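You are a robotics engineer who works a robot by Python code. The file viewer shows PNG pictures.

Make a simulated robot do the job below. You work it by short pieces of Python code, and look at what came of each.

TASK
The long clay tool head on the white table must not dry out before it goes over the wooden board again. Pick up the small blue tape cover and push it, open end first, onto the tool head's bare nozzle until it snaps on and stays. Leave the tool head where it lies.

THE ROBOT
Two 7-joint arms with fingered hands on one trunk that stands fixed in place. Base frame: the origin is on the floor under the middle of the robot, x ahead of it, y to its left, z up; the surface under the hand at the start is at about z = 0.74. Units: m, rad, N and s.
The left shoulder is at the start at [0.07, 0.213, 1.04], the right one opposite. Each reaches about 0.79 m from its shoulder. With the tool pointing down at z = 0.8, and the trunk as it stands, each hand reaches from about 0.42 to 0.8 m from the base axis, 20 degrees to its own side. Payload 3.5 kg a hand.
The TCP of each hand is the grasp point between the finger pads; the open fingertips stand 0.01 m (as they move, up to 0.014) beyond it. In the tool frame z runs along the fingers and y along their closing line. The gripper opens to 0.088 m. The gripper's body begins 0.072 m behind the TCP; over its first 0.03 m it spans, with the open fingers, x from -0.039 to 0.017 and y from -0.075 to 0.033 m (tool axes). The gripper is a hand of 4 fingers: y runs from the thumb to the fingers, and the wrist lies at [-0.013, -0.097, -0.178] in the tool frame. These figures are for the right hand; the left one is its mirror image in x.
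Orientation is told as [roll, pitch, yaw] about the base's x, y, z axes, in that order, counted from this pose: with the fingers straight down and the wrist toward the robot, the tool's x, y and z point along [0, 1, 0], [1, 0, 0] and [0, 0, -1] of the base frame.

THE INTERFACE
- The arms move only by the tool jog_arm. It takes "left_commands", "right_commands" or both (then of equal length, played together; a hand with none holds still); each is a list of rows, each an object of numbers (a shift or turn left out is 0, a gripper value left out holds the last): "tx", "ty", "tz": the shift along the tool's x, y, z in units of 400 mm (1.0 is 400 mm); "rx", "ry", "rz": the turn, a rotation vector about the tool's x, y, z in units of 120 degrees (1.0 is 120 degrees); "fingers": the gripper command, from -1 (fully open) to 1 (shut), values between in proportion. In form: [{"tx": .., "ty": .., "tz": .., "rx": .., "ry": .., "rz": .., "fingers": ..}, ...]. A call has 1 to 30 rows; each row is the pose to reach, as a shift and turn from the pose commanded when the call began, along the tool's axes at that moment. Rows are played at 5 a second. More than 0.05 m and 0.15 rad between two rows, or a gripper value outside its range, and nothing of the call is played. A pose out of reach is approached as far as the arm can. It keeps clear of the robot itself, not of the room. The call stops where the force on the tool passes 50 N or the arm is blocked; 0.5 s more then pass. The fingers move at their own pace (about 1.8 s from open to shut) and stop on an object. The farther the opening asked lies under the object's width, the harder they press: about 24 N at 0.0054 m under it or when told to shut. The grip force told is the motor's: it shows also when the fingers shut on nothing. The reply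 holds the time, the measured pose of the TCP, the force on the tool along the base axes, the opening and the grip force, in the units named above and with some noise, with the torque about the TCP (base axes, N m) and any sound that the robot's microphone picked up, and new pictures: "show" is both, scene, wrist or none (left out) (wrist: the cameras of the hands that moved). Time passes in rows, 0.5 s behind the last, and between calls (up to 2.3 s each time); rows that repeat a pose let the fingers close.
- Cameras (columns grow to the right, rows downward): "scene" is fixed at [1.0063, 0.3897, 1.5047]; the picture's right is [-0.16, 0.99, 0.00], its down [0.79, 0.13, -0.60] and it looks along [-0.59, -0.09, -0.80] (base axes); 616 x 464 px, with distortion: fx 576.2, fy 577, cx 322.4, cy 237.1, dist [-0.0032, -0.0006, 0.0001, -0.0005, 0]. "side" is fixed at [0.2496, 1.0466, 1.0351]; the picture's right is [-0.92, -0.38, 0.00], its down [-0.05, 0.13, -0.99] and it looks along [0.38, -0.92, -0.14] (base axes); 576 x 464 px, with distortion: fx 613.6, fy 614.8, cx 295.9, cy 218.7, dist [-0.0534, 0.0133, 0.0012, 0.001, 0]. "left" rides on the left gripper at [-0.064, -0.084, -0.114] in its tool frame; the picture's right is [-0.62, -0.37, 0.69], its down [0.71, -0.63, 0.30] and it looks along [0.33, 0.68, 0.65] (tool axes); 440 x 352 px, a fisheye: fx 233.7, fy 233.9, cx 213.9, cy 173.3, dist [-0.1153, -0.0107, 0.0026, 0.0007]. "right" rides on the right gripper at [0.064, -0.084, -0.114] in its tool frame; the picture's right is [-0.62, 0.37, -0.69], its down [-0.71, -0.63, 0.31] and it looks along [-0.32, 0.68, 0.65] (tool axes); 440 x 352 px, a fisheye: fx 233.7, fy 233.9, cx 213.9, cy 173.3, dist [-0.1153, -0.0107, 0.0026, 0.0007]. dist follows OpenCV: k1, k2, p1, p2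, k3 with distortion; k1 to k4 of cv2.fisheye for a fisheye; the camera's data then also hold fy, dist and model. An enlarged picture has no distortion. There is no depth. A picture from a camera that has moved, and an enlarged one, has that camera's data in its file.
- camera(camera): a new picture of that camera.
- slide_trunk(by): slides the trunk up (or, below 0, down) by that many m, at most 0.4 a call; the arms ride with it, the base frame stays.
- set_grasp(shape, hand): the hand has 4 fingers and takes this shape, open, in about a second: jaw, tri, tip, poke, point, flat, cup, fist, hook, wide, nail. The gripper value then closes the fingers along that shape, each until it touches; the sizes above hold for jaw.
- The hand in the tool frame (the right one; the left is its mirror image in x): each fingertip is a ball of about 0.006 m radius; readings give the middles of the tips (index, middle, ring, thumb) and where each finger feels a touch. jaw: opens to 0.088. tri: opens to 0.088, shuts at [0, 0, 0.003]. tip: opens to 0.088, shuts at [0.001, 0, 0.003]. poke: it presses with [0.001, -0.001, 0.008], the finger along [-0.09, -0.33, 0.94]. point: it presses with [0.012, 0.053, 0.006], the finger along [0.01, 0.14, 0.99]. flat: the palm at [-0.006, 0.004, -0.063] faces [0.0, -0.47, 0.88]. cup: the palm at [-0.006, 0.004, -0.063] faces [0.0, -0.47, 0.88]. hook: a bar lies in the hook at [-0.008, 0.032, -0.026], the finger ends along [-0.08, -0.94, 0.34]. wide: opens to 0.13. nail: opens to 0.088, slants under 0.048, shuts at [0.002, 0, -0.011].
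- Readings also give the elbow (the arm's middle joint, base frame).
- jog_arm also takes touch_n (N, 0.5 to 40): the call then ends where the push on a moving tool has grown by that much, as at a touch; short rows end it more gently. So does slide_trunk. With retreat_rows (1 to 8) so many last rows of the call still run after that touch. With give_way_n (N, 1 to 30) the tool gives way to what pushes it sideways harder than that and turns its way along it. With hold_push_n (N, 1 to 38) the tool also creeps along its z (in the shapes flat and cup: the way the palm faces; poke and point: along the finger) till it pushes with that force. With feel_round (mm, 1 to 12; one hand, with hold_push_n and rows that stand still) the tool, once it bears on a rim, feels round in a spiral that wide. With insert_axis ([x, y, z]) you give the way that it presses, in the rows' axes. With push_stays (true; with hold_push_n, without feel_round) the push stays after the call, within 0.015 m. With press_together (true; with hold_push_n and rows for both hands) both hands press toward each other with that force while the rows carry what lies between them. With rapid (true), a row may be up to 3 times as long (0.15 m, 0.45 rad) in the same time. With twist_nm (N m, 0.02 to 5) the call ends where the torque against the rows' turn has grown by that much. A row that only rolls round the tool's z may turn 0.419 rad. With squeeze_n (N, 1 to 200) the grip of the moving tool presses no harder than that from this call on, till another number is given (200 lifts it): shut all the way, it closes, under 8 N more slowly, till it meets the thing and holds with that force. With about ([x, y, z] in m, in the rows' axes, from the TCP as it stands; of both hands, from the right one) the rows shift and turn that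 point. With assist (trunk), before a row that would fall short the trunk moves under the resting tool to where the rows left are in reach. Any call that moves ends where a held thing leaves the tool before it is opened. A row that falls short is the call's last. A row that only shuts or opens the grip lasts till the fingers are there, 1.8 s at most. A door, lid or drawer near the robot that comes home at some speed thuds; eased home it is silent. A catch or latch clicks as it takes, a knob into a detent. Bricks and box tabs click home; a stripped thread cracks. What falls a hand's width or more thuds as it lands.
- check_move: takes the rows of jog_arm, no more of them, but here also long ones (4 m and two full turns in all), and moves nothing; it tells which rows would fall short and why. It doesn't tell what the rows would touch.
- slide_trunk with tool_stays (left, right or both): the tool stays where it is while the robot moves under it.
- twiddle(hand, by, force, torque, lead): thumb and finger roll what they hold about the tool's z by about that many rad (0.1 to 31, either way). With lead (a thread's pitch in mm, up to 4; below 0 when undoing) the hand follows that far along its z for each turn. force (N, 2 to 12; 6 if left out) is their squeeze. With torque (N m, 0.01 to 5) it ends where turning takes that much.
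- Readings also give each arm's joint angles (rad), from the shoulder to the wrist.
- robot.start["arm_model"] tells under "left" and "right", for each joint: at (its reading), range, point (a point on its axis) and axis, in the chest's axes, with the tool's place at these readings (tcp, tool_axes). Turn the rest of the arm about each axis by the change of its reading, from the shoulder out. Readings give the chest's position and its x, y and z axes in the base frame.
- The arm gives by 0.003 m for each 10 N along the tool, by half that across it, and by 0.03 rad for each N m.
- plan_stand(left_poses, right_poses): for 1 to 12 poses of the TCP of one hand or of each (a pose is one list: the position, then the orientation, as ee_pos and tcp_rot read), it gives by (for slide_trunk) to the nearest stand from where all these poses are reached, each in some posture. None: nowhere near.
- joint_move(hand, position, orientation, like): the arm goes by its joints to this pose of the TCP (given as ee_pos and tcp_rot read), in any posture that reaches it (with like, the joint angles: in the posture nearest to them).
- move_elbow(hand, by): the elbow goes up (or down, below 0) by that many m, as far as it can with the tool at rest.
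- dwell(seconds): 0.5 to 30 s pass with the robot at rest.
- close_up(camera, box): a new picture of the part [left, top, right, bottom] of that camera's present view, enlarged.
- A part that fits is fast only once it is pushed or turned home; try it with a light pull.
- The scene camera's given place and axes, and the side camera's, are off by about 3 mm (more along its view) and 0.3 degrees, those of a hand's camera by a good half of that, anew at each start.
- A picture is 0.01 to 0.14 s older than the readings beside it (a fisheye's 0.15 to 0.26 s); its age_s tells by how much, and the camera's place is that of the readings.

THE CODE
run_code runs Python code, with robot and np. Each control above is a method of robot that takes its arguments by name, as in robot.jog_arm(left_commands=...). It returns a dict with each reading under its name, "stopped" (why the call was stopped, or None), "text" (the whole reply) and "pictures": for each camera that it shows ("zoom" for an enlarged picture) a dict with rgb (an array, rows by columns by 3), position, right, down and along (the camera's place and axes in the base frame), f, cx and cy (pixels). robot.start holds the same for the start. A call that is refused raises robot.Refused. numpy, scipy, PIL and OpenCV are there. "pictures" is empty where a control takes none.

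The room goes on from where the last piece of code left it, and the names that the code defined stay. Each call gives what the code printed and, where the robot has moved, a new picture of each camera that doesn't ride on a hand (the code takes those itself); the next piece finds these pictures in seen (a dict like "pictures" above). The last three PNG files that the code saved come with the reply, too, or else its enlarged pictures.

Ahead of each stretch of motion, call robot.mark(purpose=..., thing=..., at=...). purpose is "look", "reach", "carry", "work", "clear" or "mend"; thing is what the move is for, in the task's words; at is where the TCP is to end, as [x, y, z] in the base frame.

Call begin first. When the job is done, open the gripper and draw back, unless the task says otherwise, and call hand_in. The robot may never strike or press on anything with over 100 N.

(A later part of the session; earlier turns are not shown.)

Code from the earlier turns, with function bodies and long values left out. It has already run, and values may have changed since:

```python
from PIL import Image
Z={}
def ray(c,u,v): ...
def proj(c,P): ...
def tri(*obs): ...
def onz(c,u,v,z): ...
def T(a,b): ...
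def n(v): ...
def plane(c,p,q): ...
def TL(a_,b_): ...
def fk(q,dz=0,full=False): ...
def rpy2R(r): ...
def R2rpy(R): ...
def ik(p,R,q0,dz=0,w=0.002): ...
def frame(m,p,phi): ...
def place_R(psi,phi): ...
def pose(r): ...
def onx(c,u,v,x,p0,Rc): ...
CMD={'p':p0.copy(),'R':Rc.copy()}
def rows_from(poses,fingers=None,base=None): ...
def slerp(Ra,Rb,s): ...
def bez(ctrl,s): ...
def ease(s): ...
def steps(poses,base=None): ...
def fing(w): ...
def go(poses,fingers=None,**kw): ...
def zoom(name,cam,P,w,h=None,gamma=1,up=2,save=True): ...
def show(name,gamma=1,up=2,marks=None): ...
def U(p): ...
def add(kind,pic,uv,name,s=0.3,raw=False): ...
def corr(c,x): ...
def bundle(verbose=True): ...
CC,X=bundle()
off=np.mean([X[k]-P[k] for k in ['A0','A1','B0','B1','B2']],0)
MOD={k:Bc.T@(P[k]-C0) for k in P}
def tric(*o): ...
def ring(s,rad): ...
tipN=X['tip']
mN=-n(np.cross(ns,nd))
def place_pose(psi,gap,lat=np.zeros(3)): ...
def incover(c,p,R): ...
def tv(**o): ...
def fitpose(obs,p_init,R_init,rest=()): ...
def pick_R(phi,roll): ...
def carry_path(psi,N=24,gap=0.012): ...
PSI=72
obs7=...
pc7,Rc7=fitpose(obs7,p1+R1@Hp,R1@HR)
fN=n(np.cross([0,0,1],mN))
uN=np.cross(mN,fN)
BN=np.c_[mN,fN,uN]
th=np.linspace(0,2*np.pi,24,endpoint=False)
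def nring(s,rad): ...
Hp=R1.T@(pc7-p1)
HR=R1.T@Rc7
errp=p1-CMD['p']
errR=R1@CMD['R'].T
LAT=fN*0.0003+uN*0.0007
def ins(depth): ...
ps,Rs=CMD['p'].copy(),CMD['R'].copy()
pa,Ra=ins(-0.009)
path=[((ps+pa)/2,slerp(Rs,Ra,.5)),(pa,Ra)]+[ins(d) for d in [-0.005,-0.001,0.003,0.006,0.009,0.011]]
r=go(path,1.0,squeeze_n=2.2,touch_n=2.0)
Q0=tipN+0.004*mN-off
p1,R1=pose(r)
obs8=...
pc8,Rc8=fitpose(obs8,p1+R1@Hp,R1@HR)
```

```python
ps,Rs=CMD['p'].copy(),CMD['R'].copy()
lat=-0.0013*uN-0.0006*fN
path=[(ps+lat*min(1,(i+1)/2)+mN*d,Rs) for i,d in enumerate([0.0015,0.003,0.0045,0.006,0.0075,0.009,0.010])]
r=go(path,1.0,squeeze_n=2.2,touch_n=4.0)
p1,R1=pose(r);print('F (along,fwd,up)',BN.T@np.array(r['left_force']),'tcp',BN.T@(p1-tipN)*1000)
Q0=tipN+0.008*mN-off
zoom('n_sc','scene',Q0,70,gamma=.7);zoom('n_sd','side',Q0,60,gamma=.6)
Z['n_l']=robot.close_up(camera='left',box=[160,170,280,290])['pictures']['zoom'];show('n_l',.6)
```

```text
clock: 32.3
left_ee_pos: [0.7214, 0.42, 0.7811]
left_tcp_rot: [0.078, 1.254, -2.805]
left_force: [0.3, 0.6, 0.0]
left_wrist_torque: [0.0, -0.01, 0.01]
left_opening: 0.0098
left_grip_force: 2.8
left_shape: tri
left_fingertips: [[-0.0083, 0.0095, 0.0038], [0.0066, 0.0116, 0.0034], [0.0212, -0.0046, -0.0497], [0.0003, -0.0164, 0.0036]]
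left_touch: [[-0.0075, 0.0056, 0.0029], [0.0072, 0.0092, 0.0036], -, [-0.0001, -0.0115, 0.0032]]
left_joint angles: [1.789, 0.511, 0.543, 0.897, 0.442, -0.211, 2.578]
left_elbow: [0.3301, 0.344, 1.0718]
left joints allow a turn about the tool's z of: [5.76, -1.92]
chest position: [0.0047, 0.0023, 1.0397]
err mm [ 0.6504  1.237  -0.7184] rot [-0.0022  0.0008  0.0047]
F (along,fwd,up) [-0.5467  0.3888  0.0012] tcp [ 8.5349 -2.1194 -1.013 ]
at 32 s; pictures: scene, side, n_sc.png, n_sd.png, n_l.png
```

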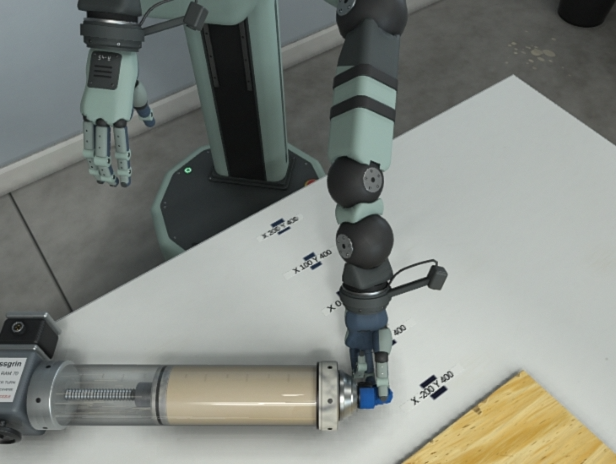

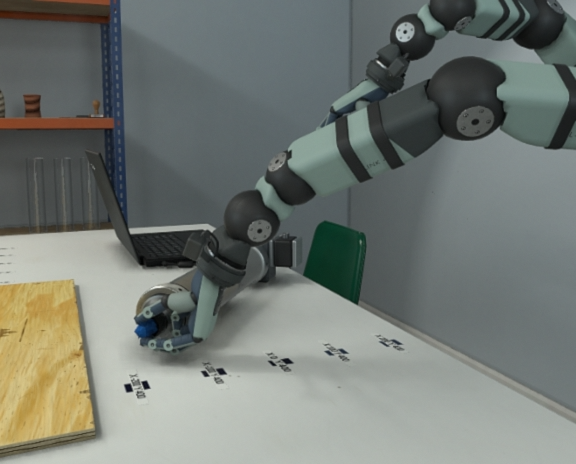

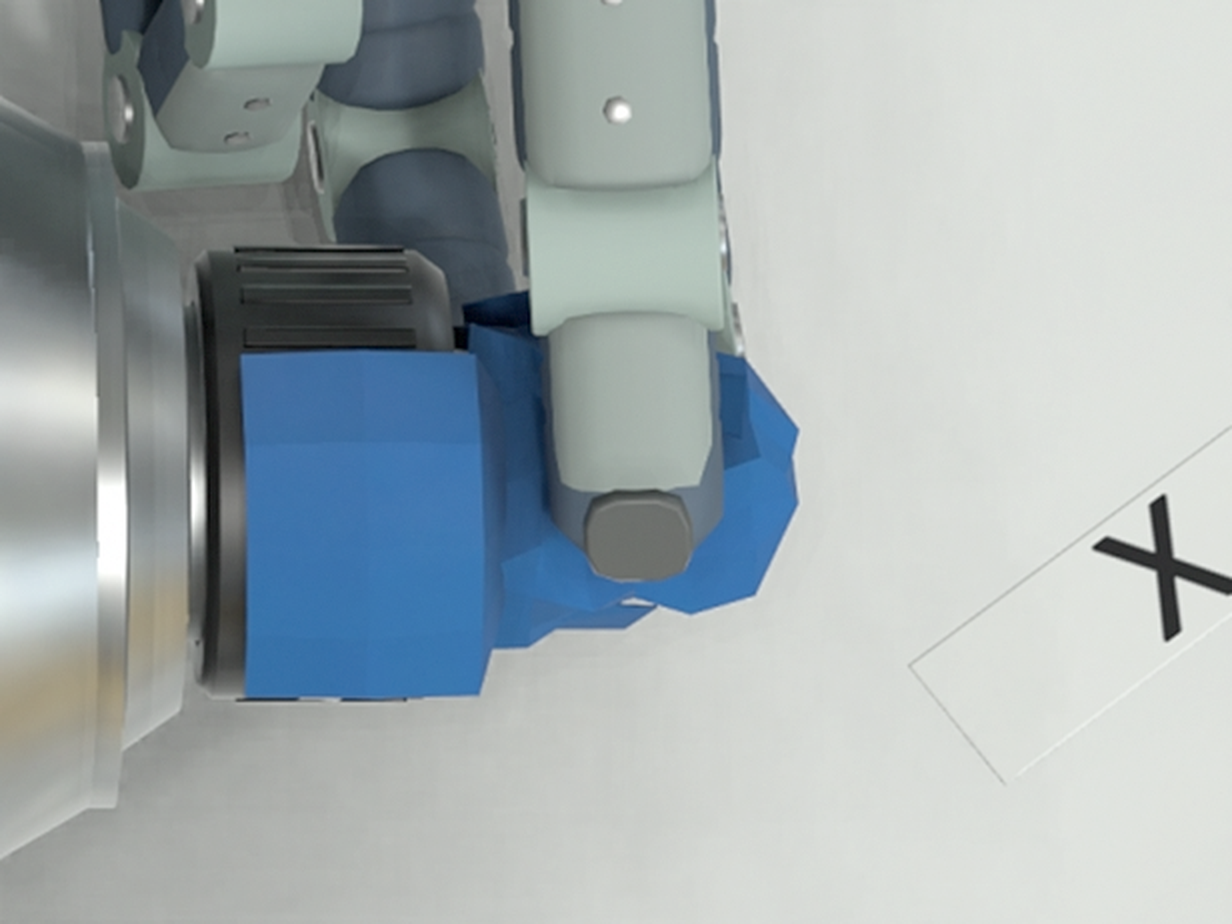

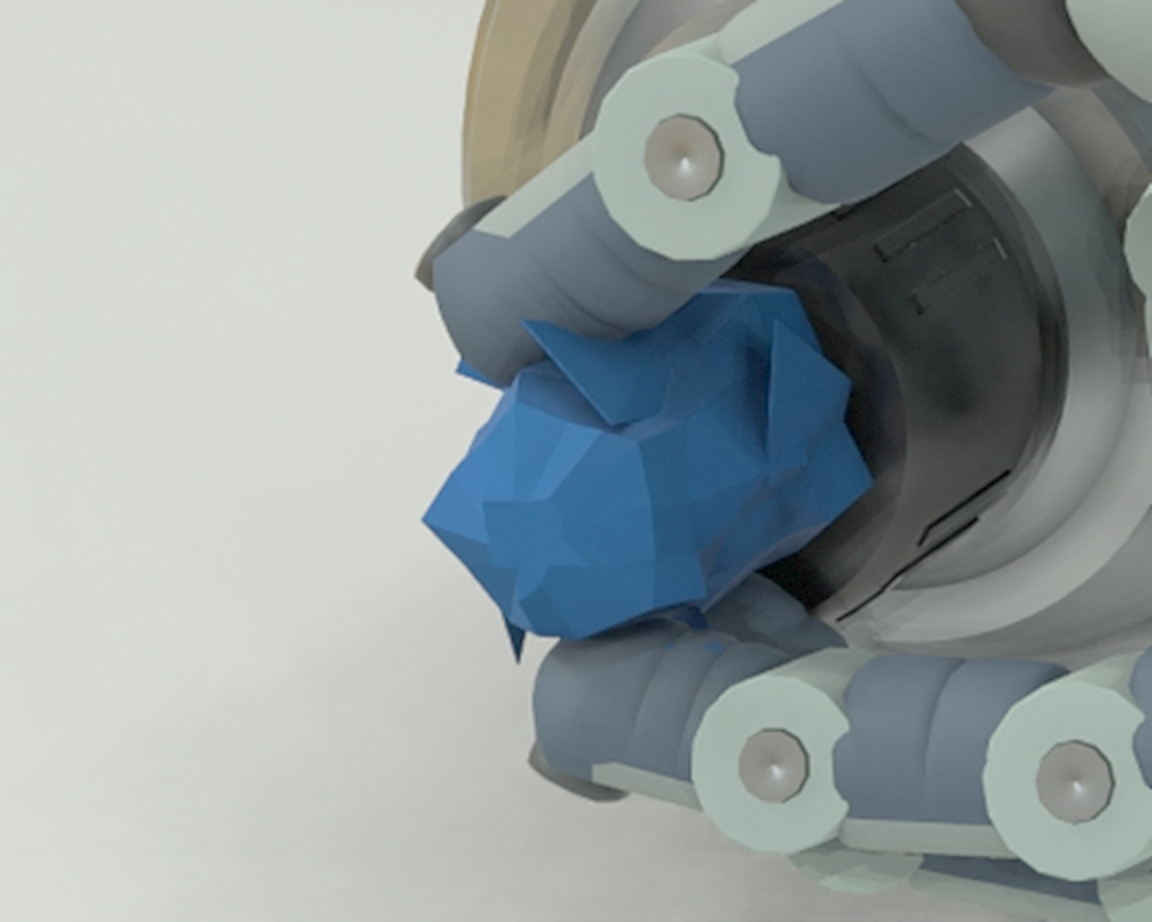

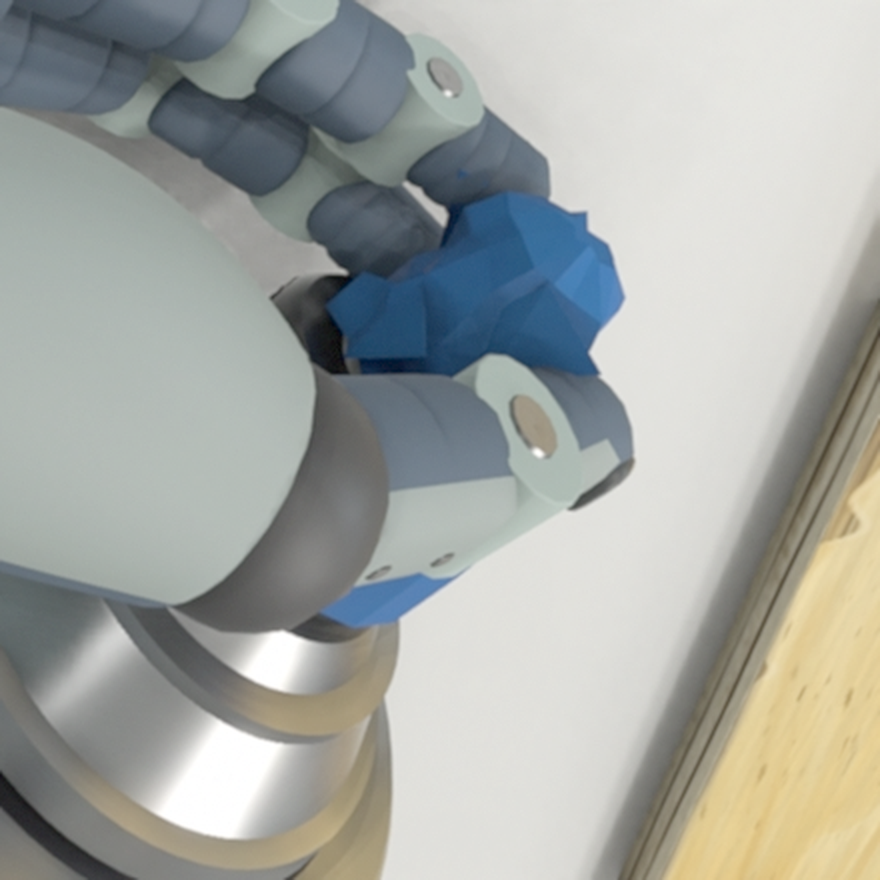

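```python
ps,Rs=CMD['p'].copy(),CMD['R'].copy()
path=[(ps+mN*d+uN*0.0004,Rs) for d in [0.001,0.002,0.003,0.004,0.005,0.005,0.005]]
r=go(path,1.0,squeeze_n=2.2,touch_n=6.0)
p1,R1=pose(r);print('F (along,fwd,up)',BN.T@np.array(r['left_force']),'tcp',BN.T@(p1-tipN)*1000)
print([k for k in r.keys() if not k.startswith(('left','right'))])
zoom('o_sc','scene',Q0,70,gamma=.7);zoom('o_sd','side',Q0,60,gamma=.6)
Z['o_l']=robot.close_up(camera='left',box=[160,170,280,290])['pictures']['zoom'];show('o_l',.6)
```

```text
clock: 33.8
left_ee_pos: [0.7206, 0.4176, 0.7827]
left_tcp_rot: [0.068, 1.257, -2.807]
left_force: [0.5, 4.5, 0.4]
left_mean force: [0.82, 4.72, -0.31]
left_wrist_torque: [0.01, 0.05, 0.03]
left_opening: 0.0093
left_grip_force: 1.9
left_shape: tri
left_fingertips: [[-0.0085, 0.0112, 0.0042], [0.0068, 0.011, 0.0034], [0.0212, -0.0046, -0.0497], [-0.0014, -0.0152, 0.0033]]
left_touch: [[-0.0077, 0.0065, 0.0029], [0.0104, 0.0118, 0.0077], -, [-0.0001, -0.011, 0.0035]]
left_joint angles: [1.792, 0.506, 0.545, 0.902, 0.45, -0.202, 2.585]
left_elbow: [0.3338, 0.344, 1.0722]
left joints allow a turn about the tool's z of: [5.76, -1.92]
chest position: [0.0046, 0.0025, 1.0404]
heard: snap
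err mm [-0.9193  3.7765  0.4707] rot [ 0.0017 -0.001   0.0122]
F (along,fwd,up) [-4.3685  1.1869  0.4095] tcp [10.7866 -3.2794  0.5821]
['stopped', 'text', 'clock', 'trunk travel left (down, up)', 'chest position', 'chest axes', 'heard', 'pictures']
at 34 s; pictures: scene, side, o_sc.png, o_sd.png, o_l.png
```

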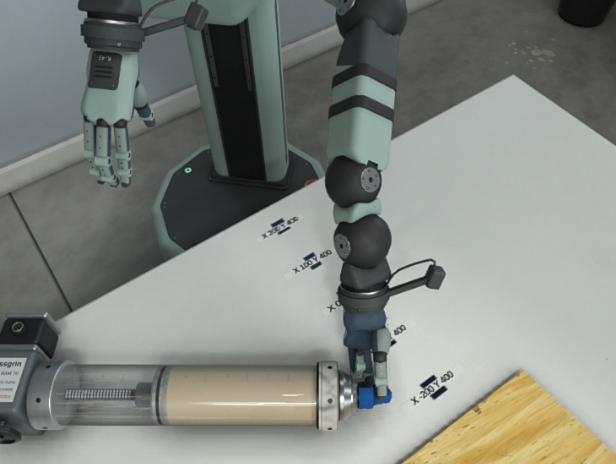

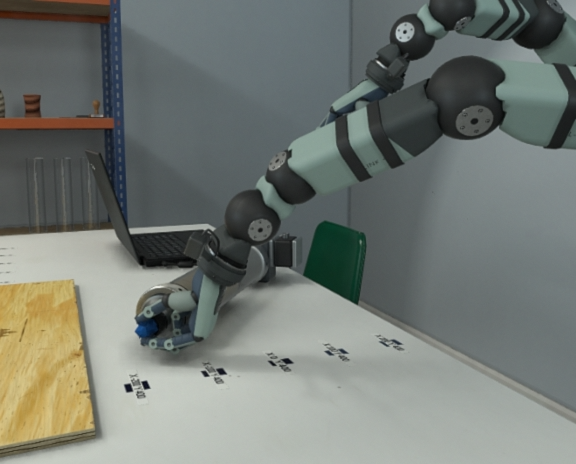

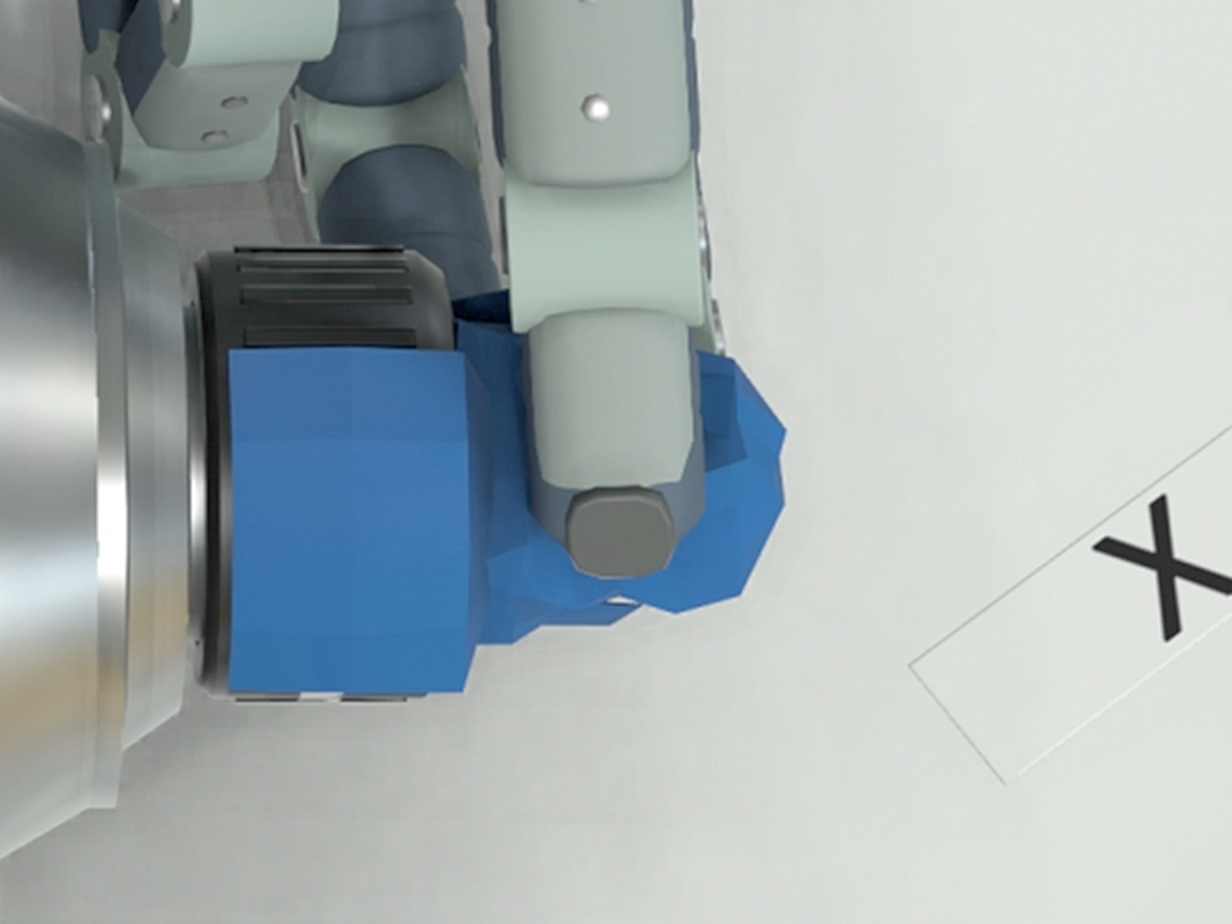

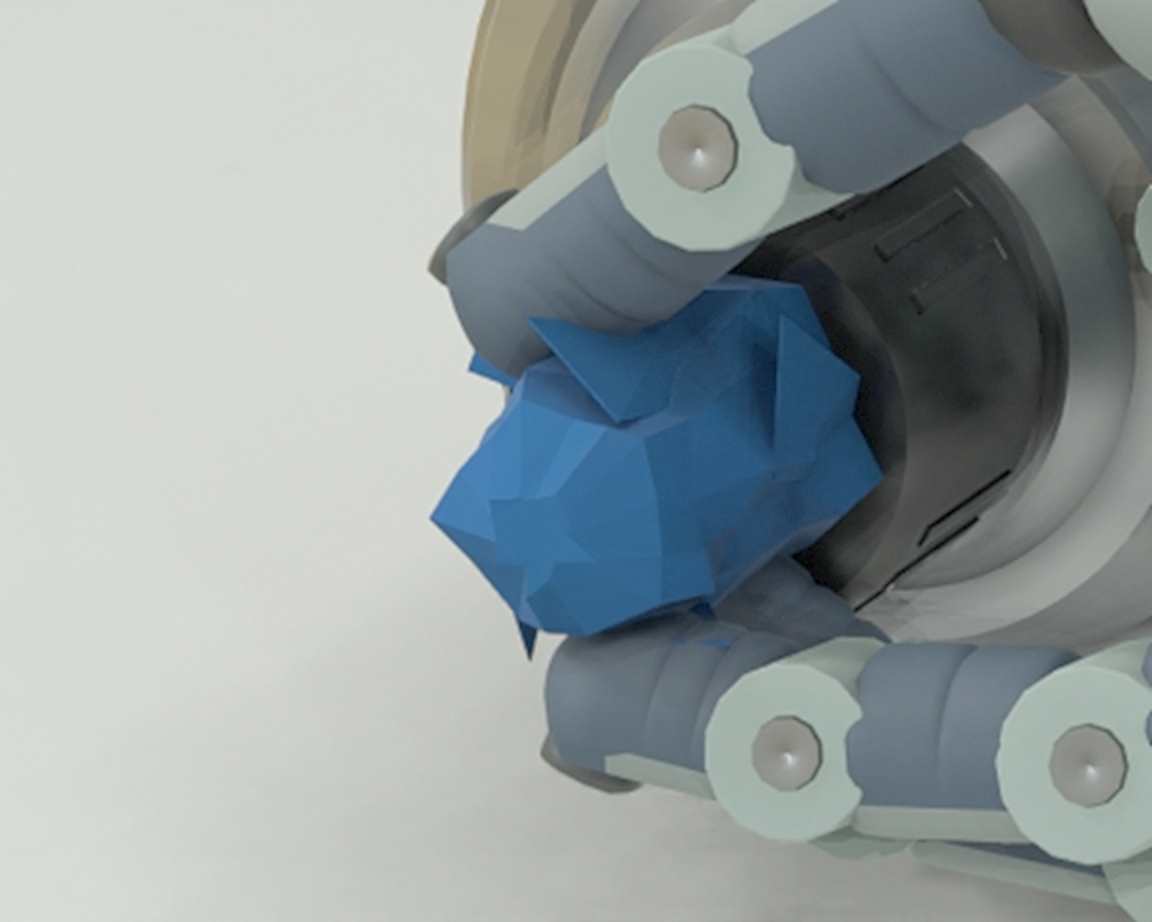

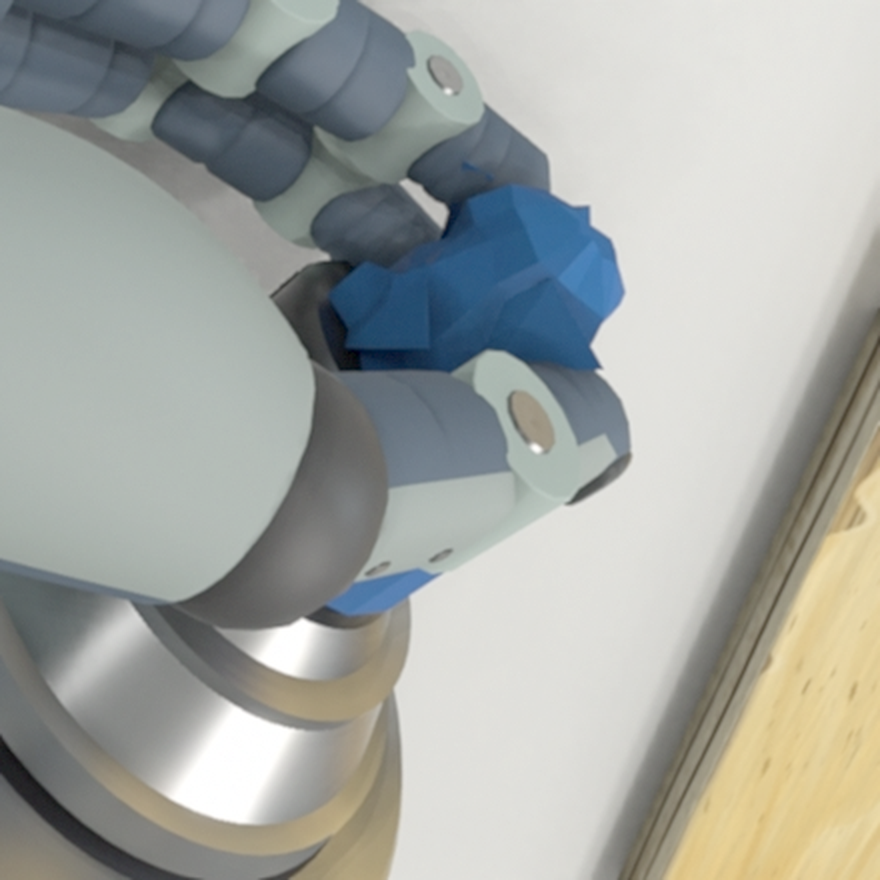

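```python
ps,Rs=CMD['p'].copy(),CMD['R'].copy()
pv=n(Rs[:,2]-mN*(Rs[:,2]@mN))
endp=ps-0.05*mN-0.11*pv+np.array([0,0,0.06])
robot.mark(purpose='clear',thing='small blue tape cover',at=[round(float(x),3) for x in endp])
path=[(ps-mN*d,Rs) for d in [0.0015,0.003,0.004]]
r=go(path,fing(0.032))
zoom('p_sc','scene',Q0,70,gamma=.7);zoom('p_sd','side',Q0,80,gamma=.6)
```

```text
clock: 35.0
left_ee_pos: [0.7211, 0.417, 0.7817]
left_tcp_rot: [0.078, 1.255, -2.806]
left_force: [-0.5, -0.3, -0.6]
left_wrist_torque: [0.0, 0.01, -0.02]
left_opening: 0.0298
left_grip_force: 0.0
left_shape: tri
left_fingertips: [[-0.0064, 0.022, 0.004], [0.0076, 0.0227, 0.0037], [0.0209, -0.0064, -0.0487], [-0.0001, -0.0235, 0.0028]]
left_joint angles: [1.792, 0.51, 0.545, 0.904, 0.445, -0.208, 2.58]
left_elbow: [0.3378, 0.3456, 1.0739]
left joints allow a turn about the tool's z of: [5.76, -1.92]
chest position: [0.0054, 0.0014, 1.0394]
err mm [ 0.1966 -0.7758 -0.5206] rot [-0.0019 -0.0001  0.0037]
at 35 s; pictures: scene, side, p_sc.png, p_sd.png
```

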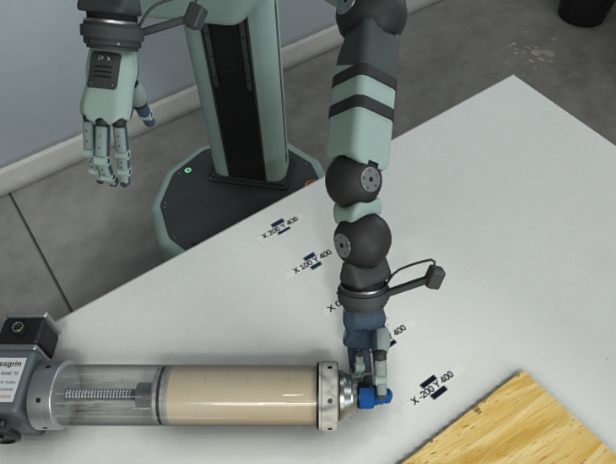

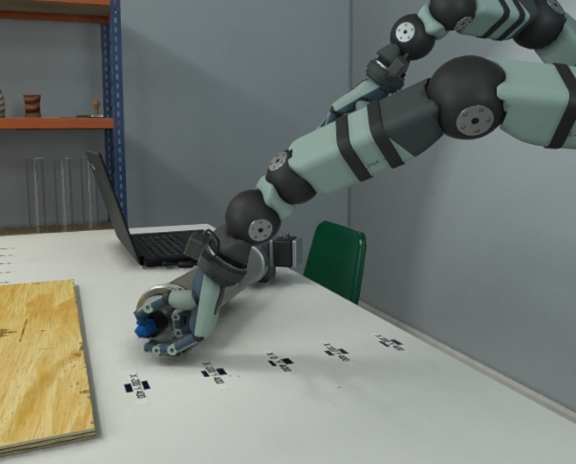

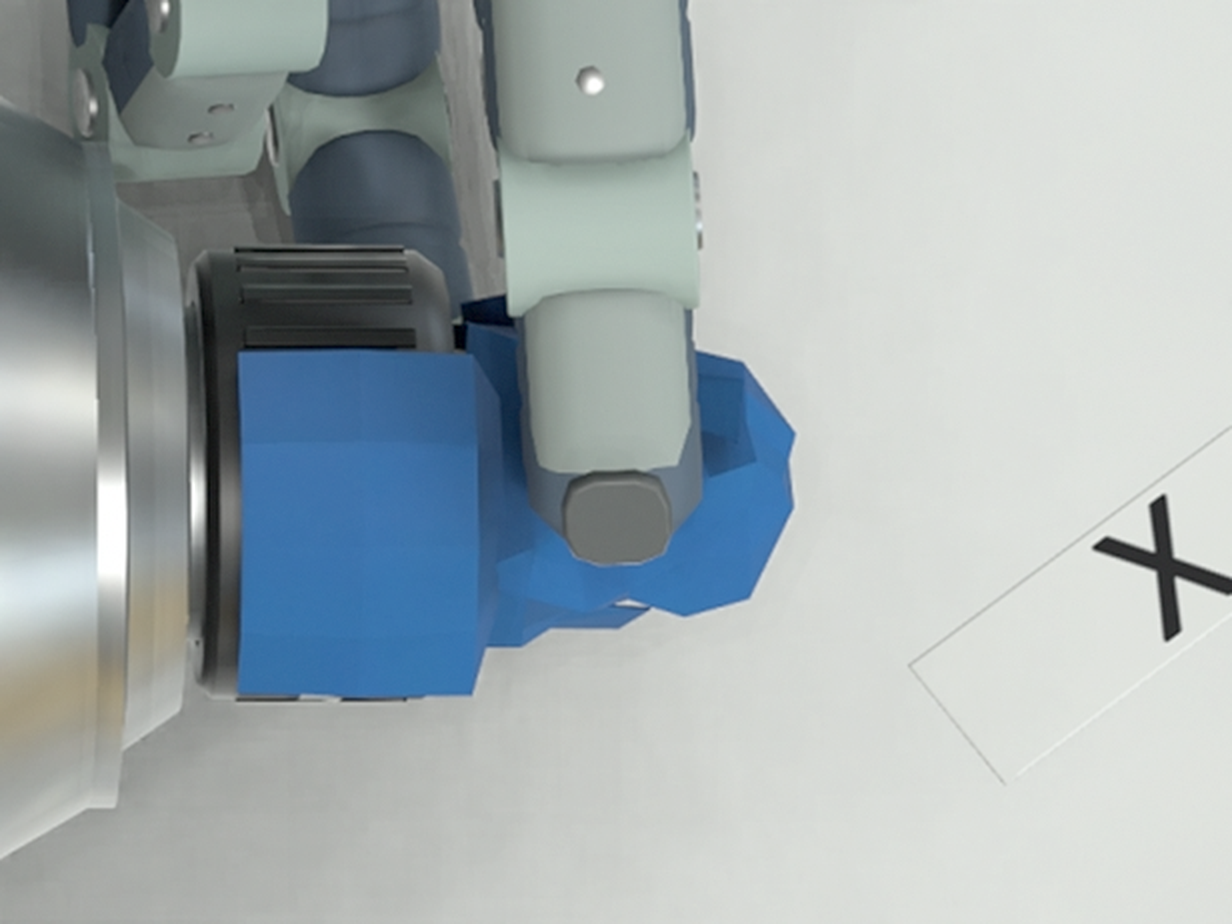

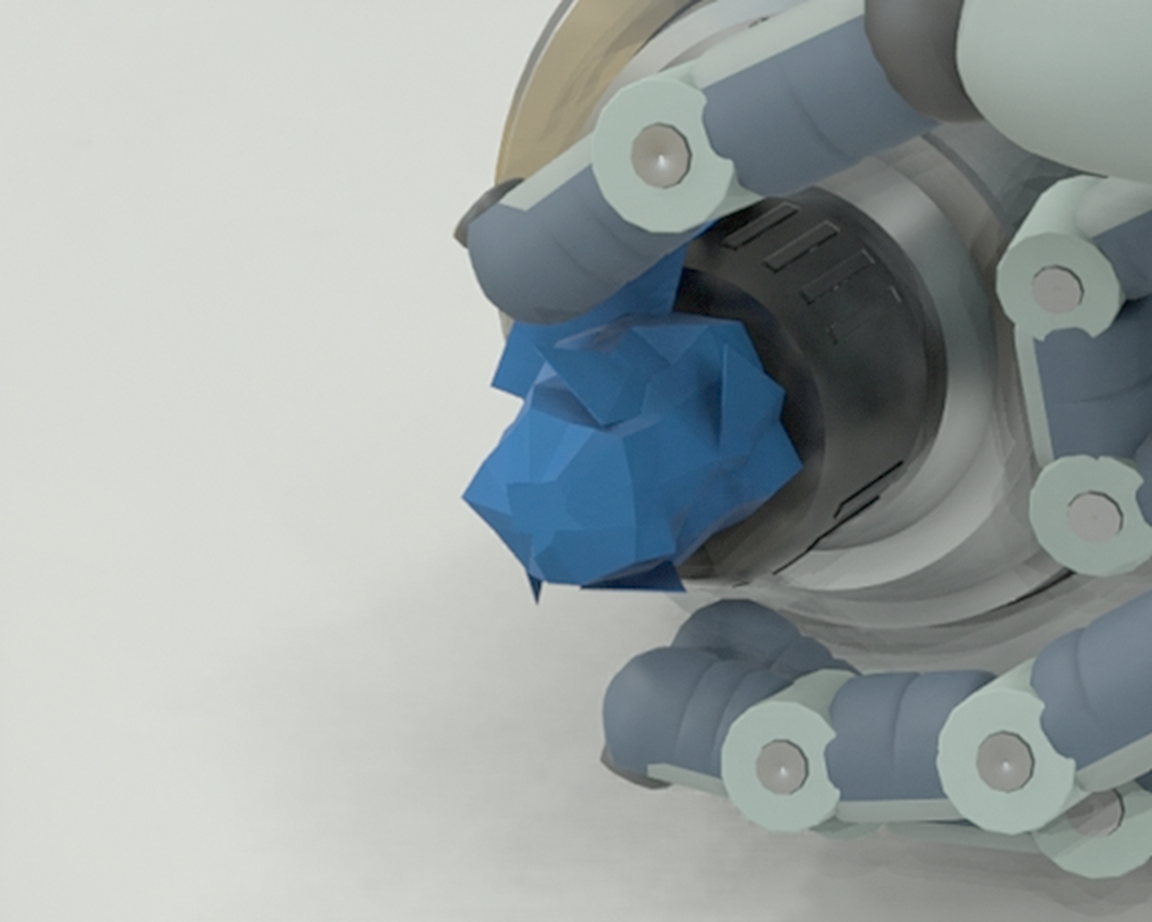

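```python
ps,Rs=CMD['p'].copy(),CMD['R'].copy();N=9
ctrl=[ps,ps-0.06*pv-0.006*mN,ps-0.085*pv-0.02*mN+[0,0,0.015],endp]
path=[(bez(ctrl,ease((i+1)/N)),Rs) for i in range(N)]
print(steps(path));ck=robot.check_move(left_commands=rows_from(path))['text'];print(ck);assert ck.startswith('every row')
r=go(path,[fing(0.034)]*4+[-1.0]*5,squeeze_n=200)
zoom('q_sc','scene',Q0,70,gamma=.7);zoom('q_sd','side',Q0,60,gamma=.6)
Z['q_tool']=robot.close_up(camera='scene',box=[0,250,420,464])['pictures']['zoom']
Image.fromarray(np.vstack([Z['sc_tool']['rgb'][180:],Z['q_tool']['rgb'][180:]])).save('q_tool.png')
```

```text
(np.float64(0.020404153327723915), 0.0)
every row is in reach
left fingertips at the last pose, as now bent (base frame): [[0.606, 0.453, 0.854], [0.608, 0.439, 0.853], [0.574, 0.416, 0.897], [0.621, 0.45, 0.898]]
clock: 37.8
left_ee_pos: [0.609, 0.4481, 0.8754]
left_tcp_rot: [0.078, 1.255, -2.806]
left_force: [-0.6, -0.5, -0.9]
left_wrist_torque: [-0.02, -0.03, 0.0]
left_opening: 0.0877
left_grip_force: 0.0
left_shape: tri
left_fingertips: [[-0.0074, 0.0489, 0.0017], [0.0068, 0.0494, 0.0044], [0.0207, -0.0063, -0.0471], [0.0004, -0.0493, 0.0015]]
left_joint angles: [2.391, 0.84, 0.372, 1.593, 0.623, -0.028, 2.524]
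left_elbow: [0.2269, 0.4249, 1.1694]
left joints allow a turn about the tool's z of: [4.887, -1.047]
chest position: [0.0038, 0.0024, 1.0367]
err mm [-1.4892  0.9003 -0.8636] rot [-0.0019 -0.0001  0.0037]
at 38 s; pictures: scene, side, q_sc.png, q_sd.png, q_tool.png
```

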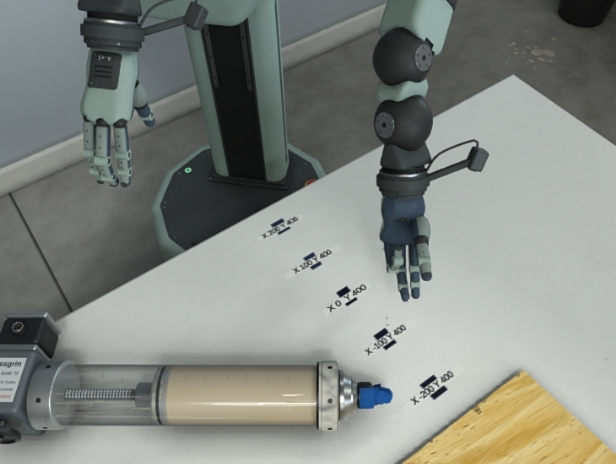

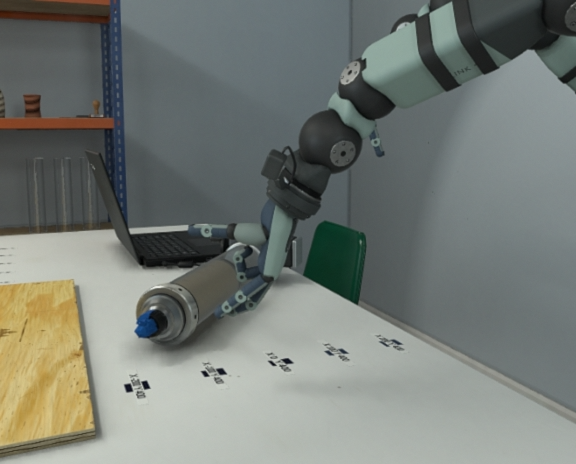

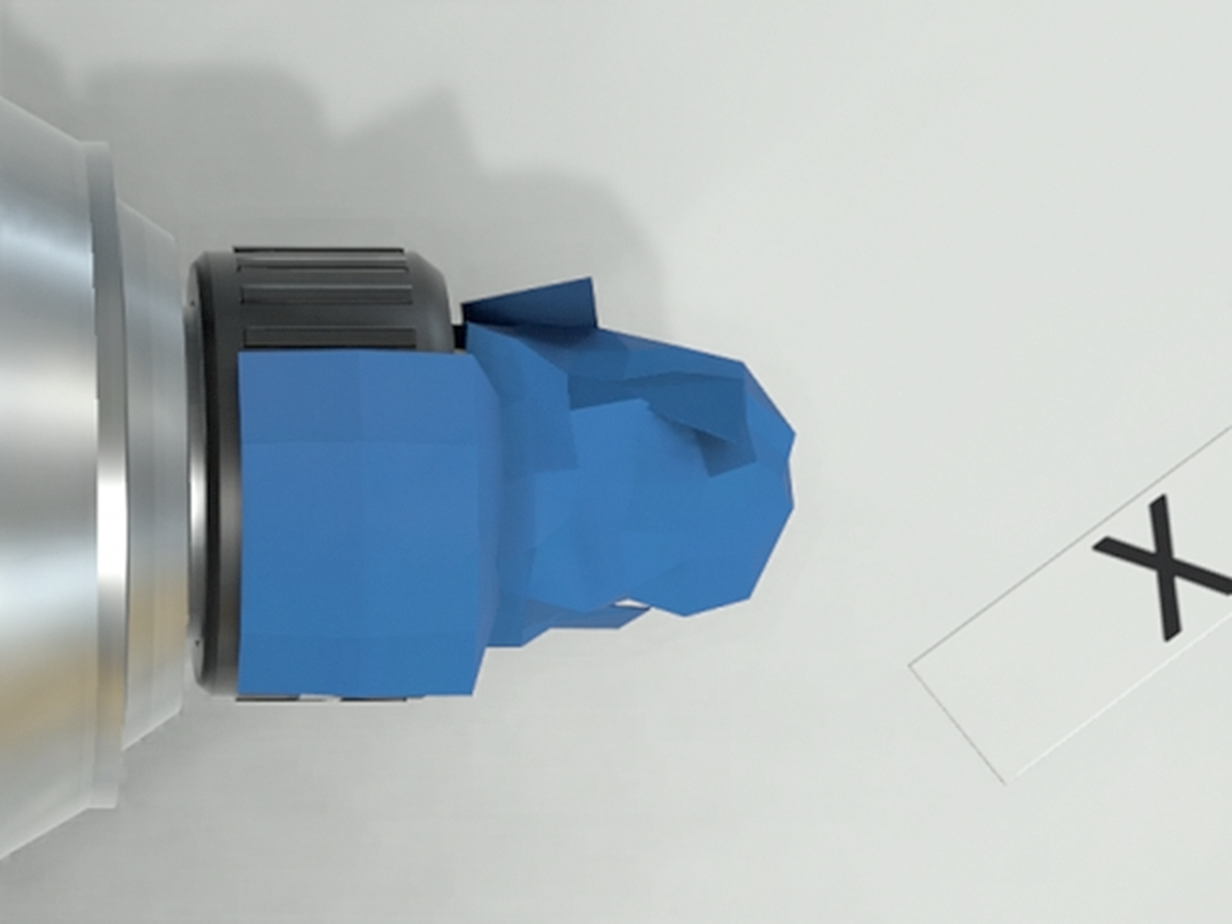

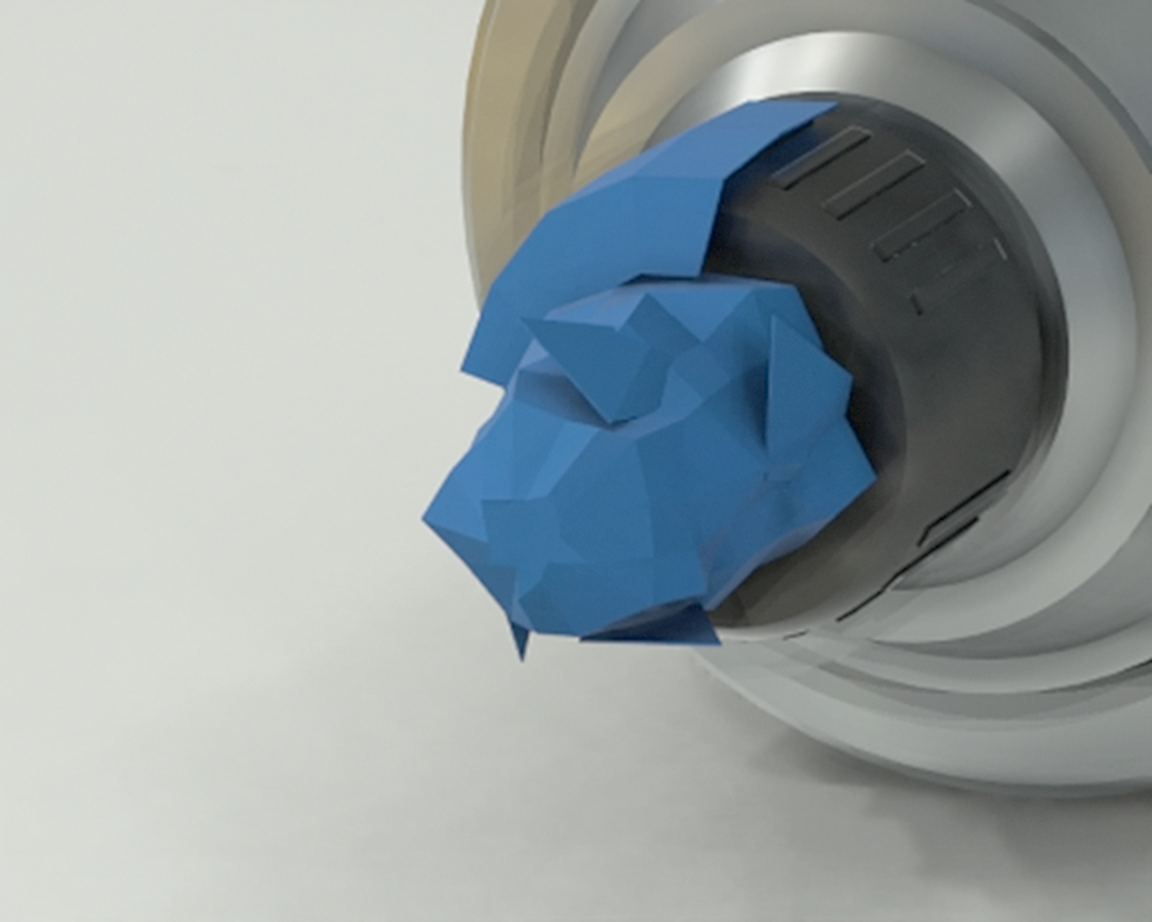

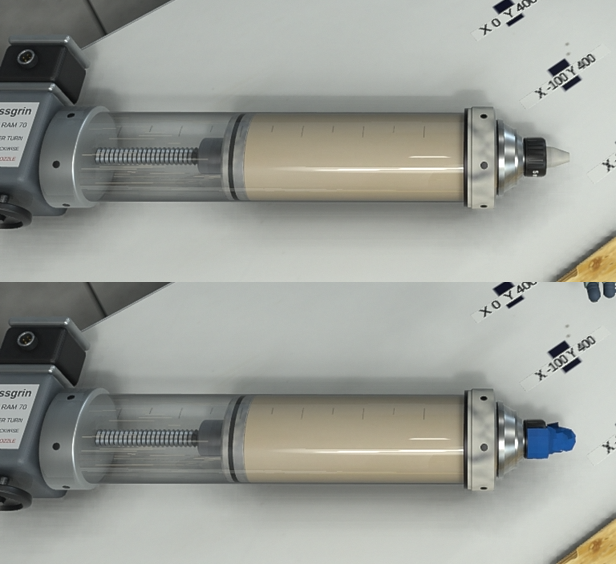

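Request:
hand_in()

```text
Handed in.
```

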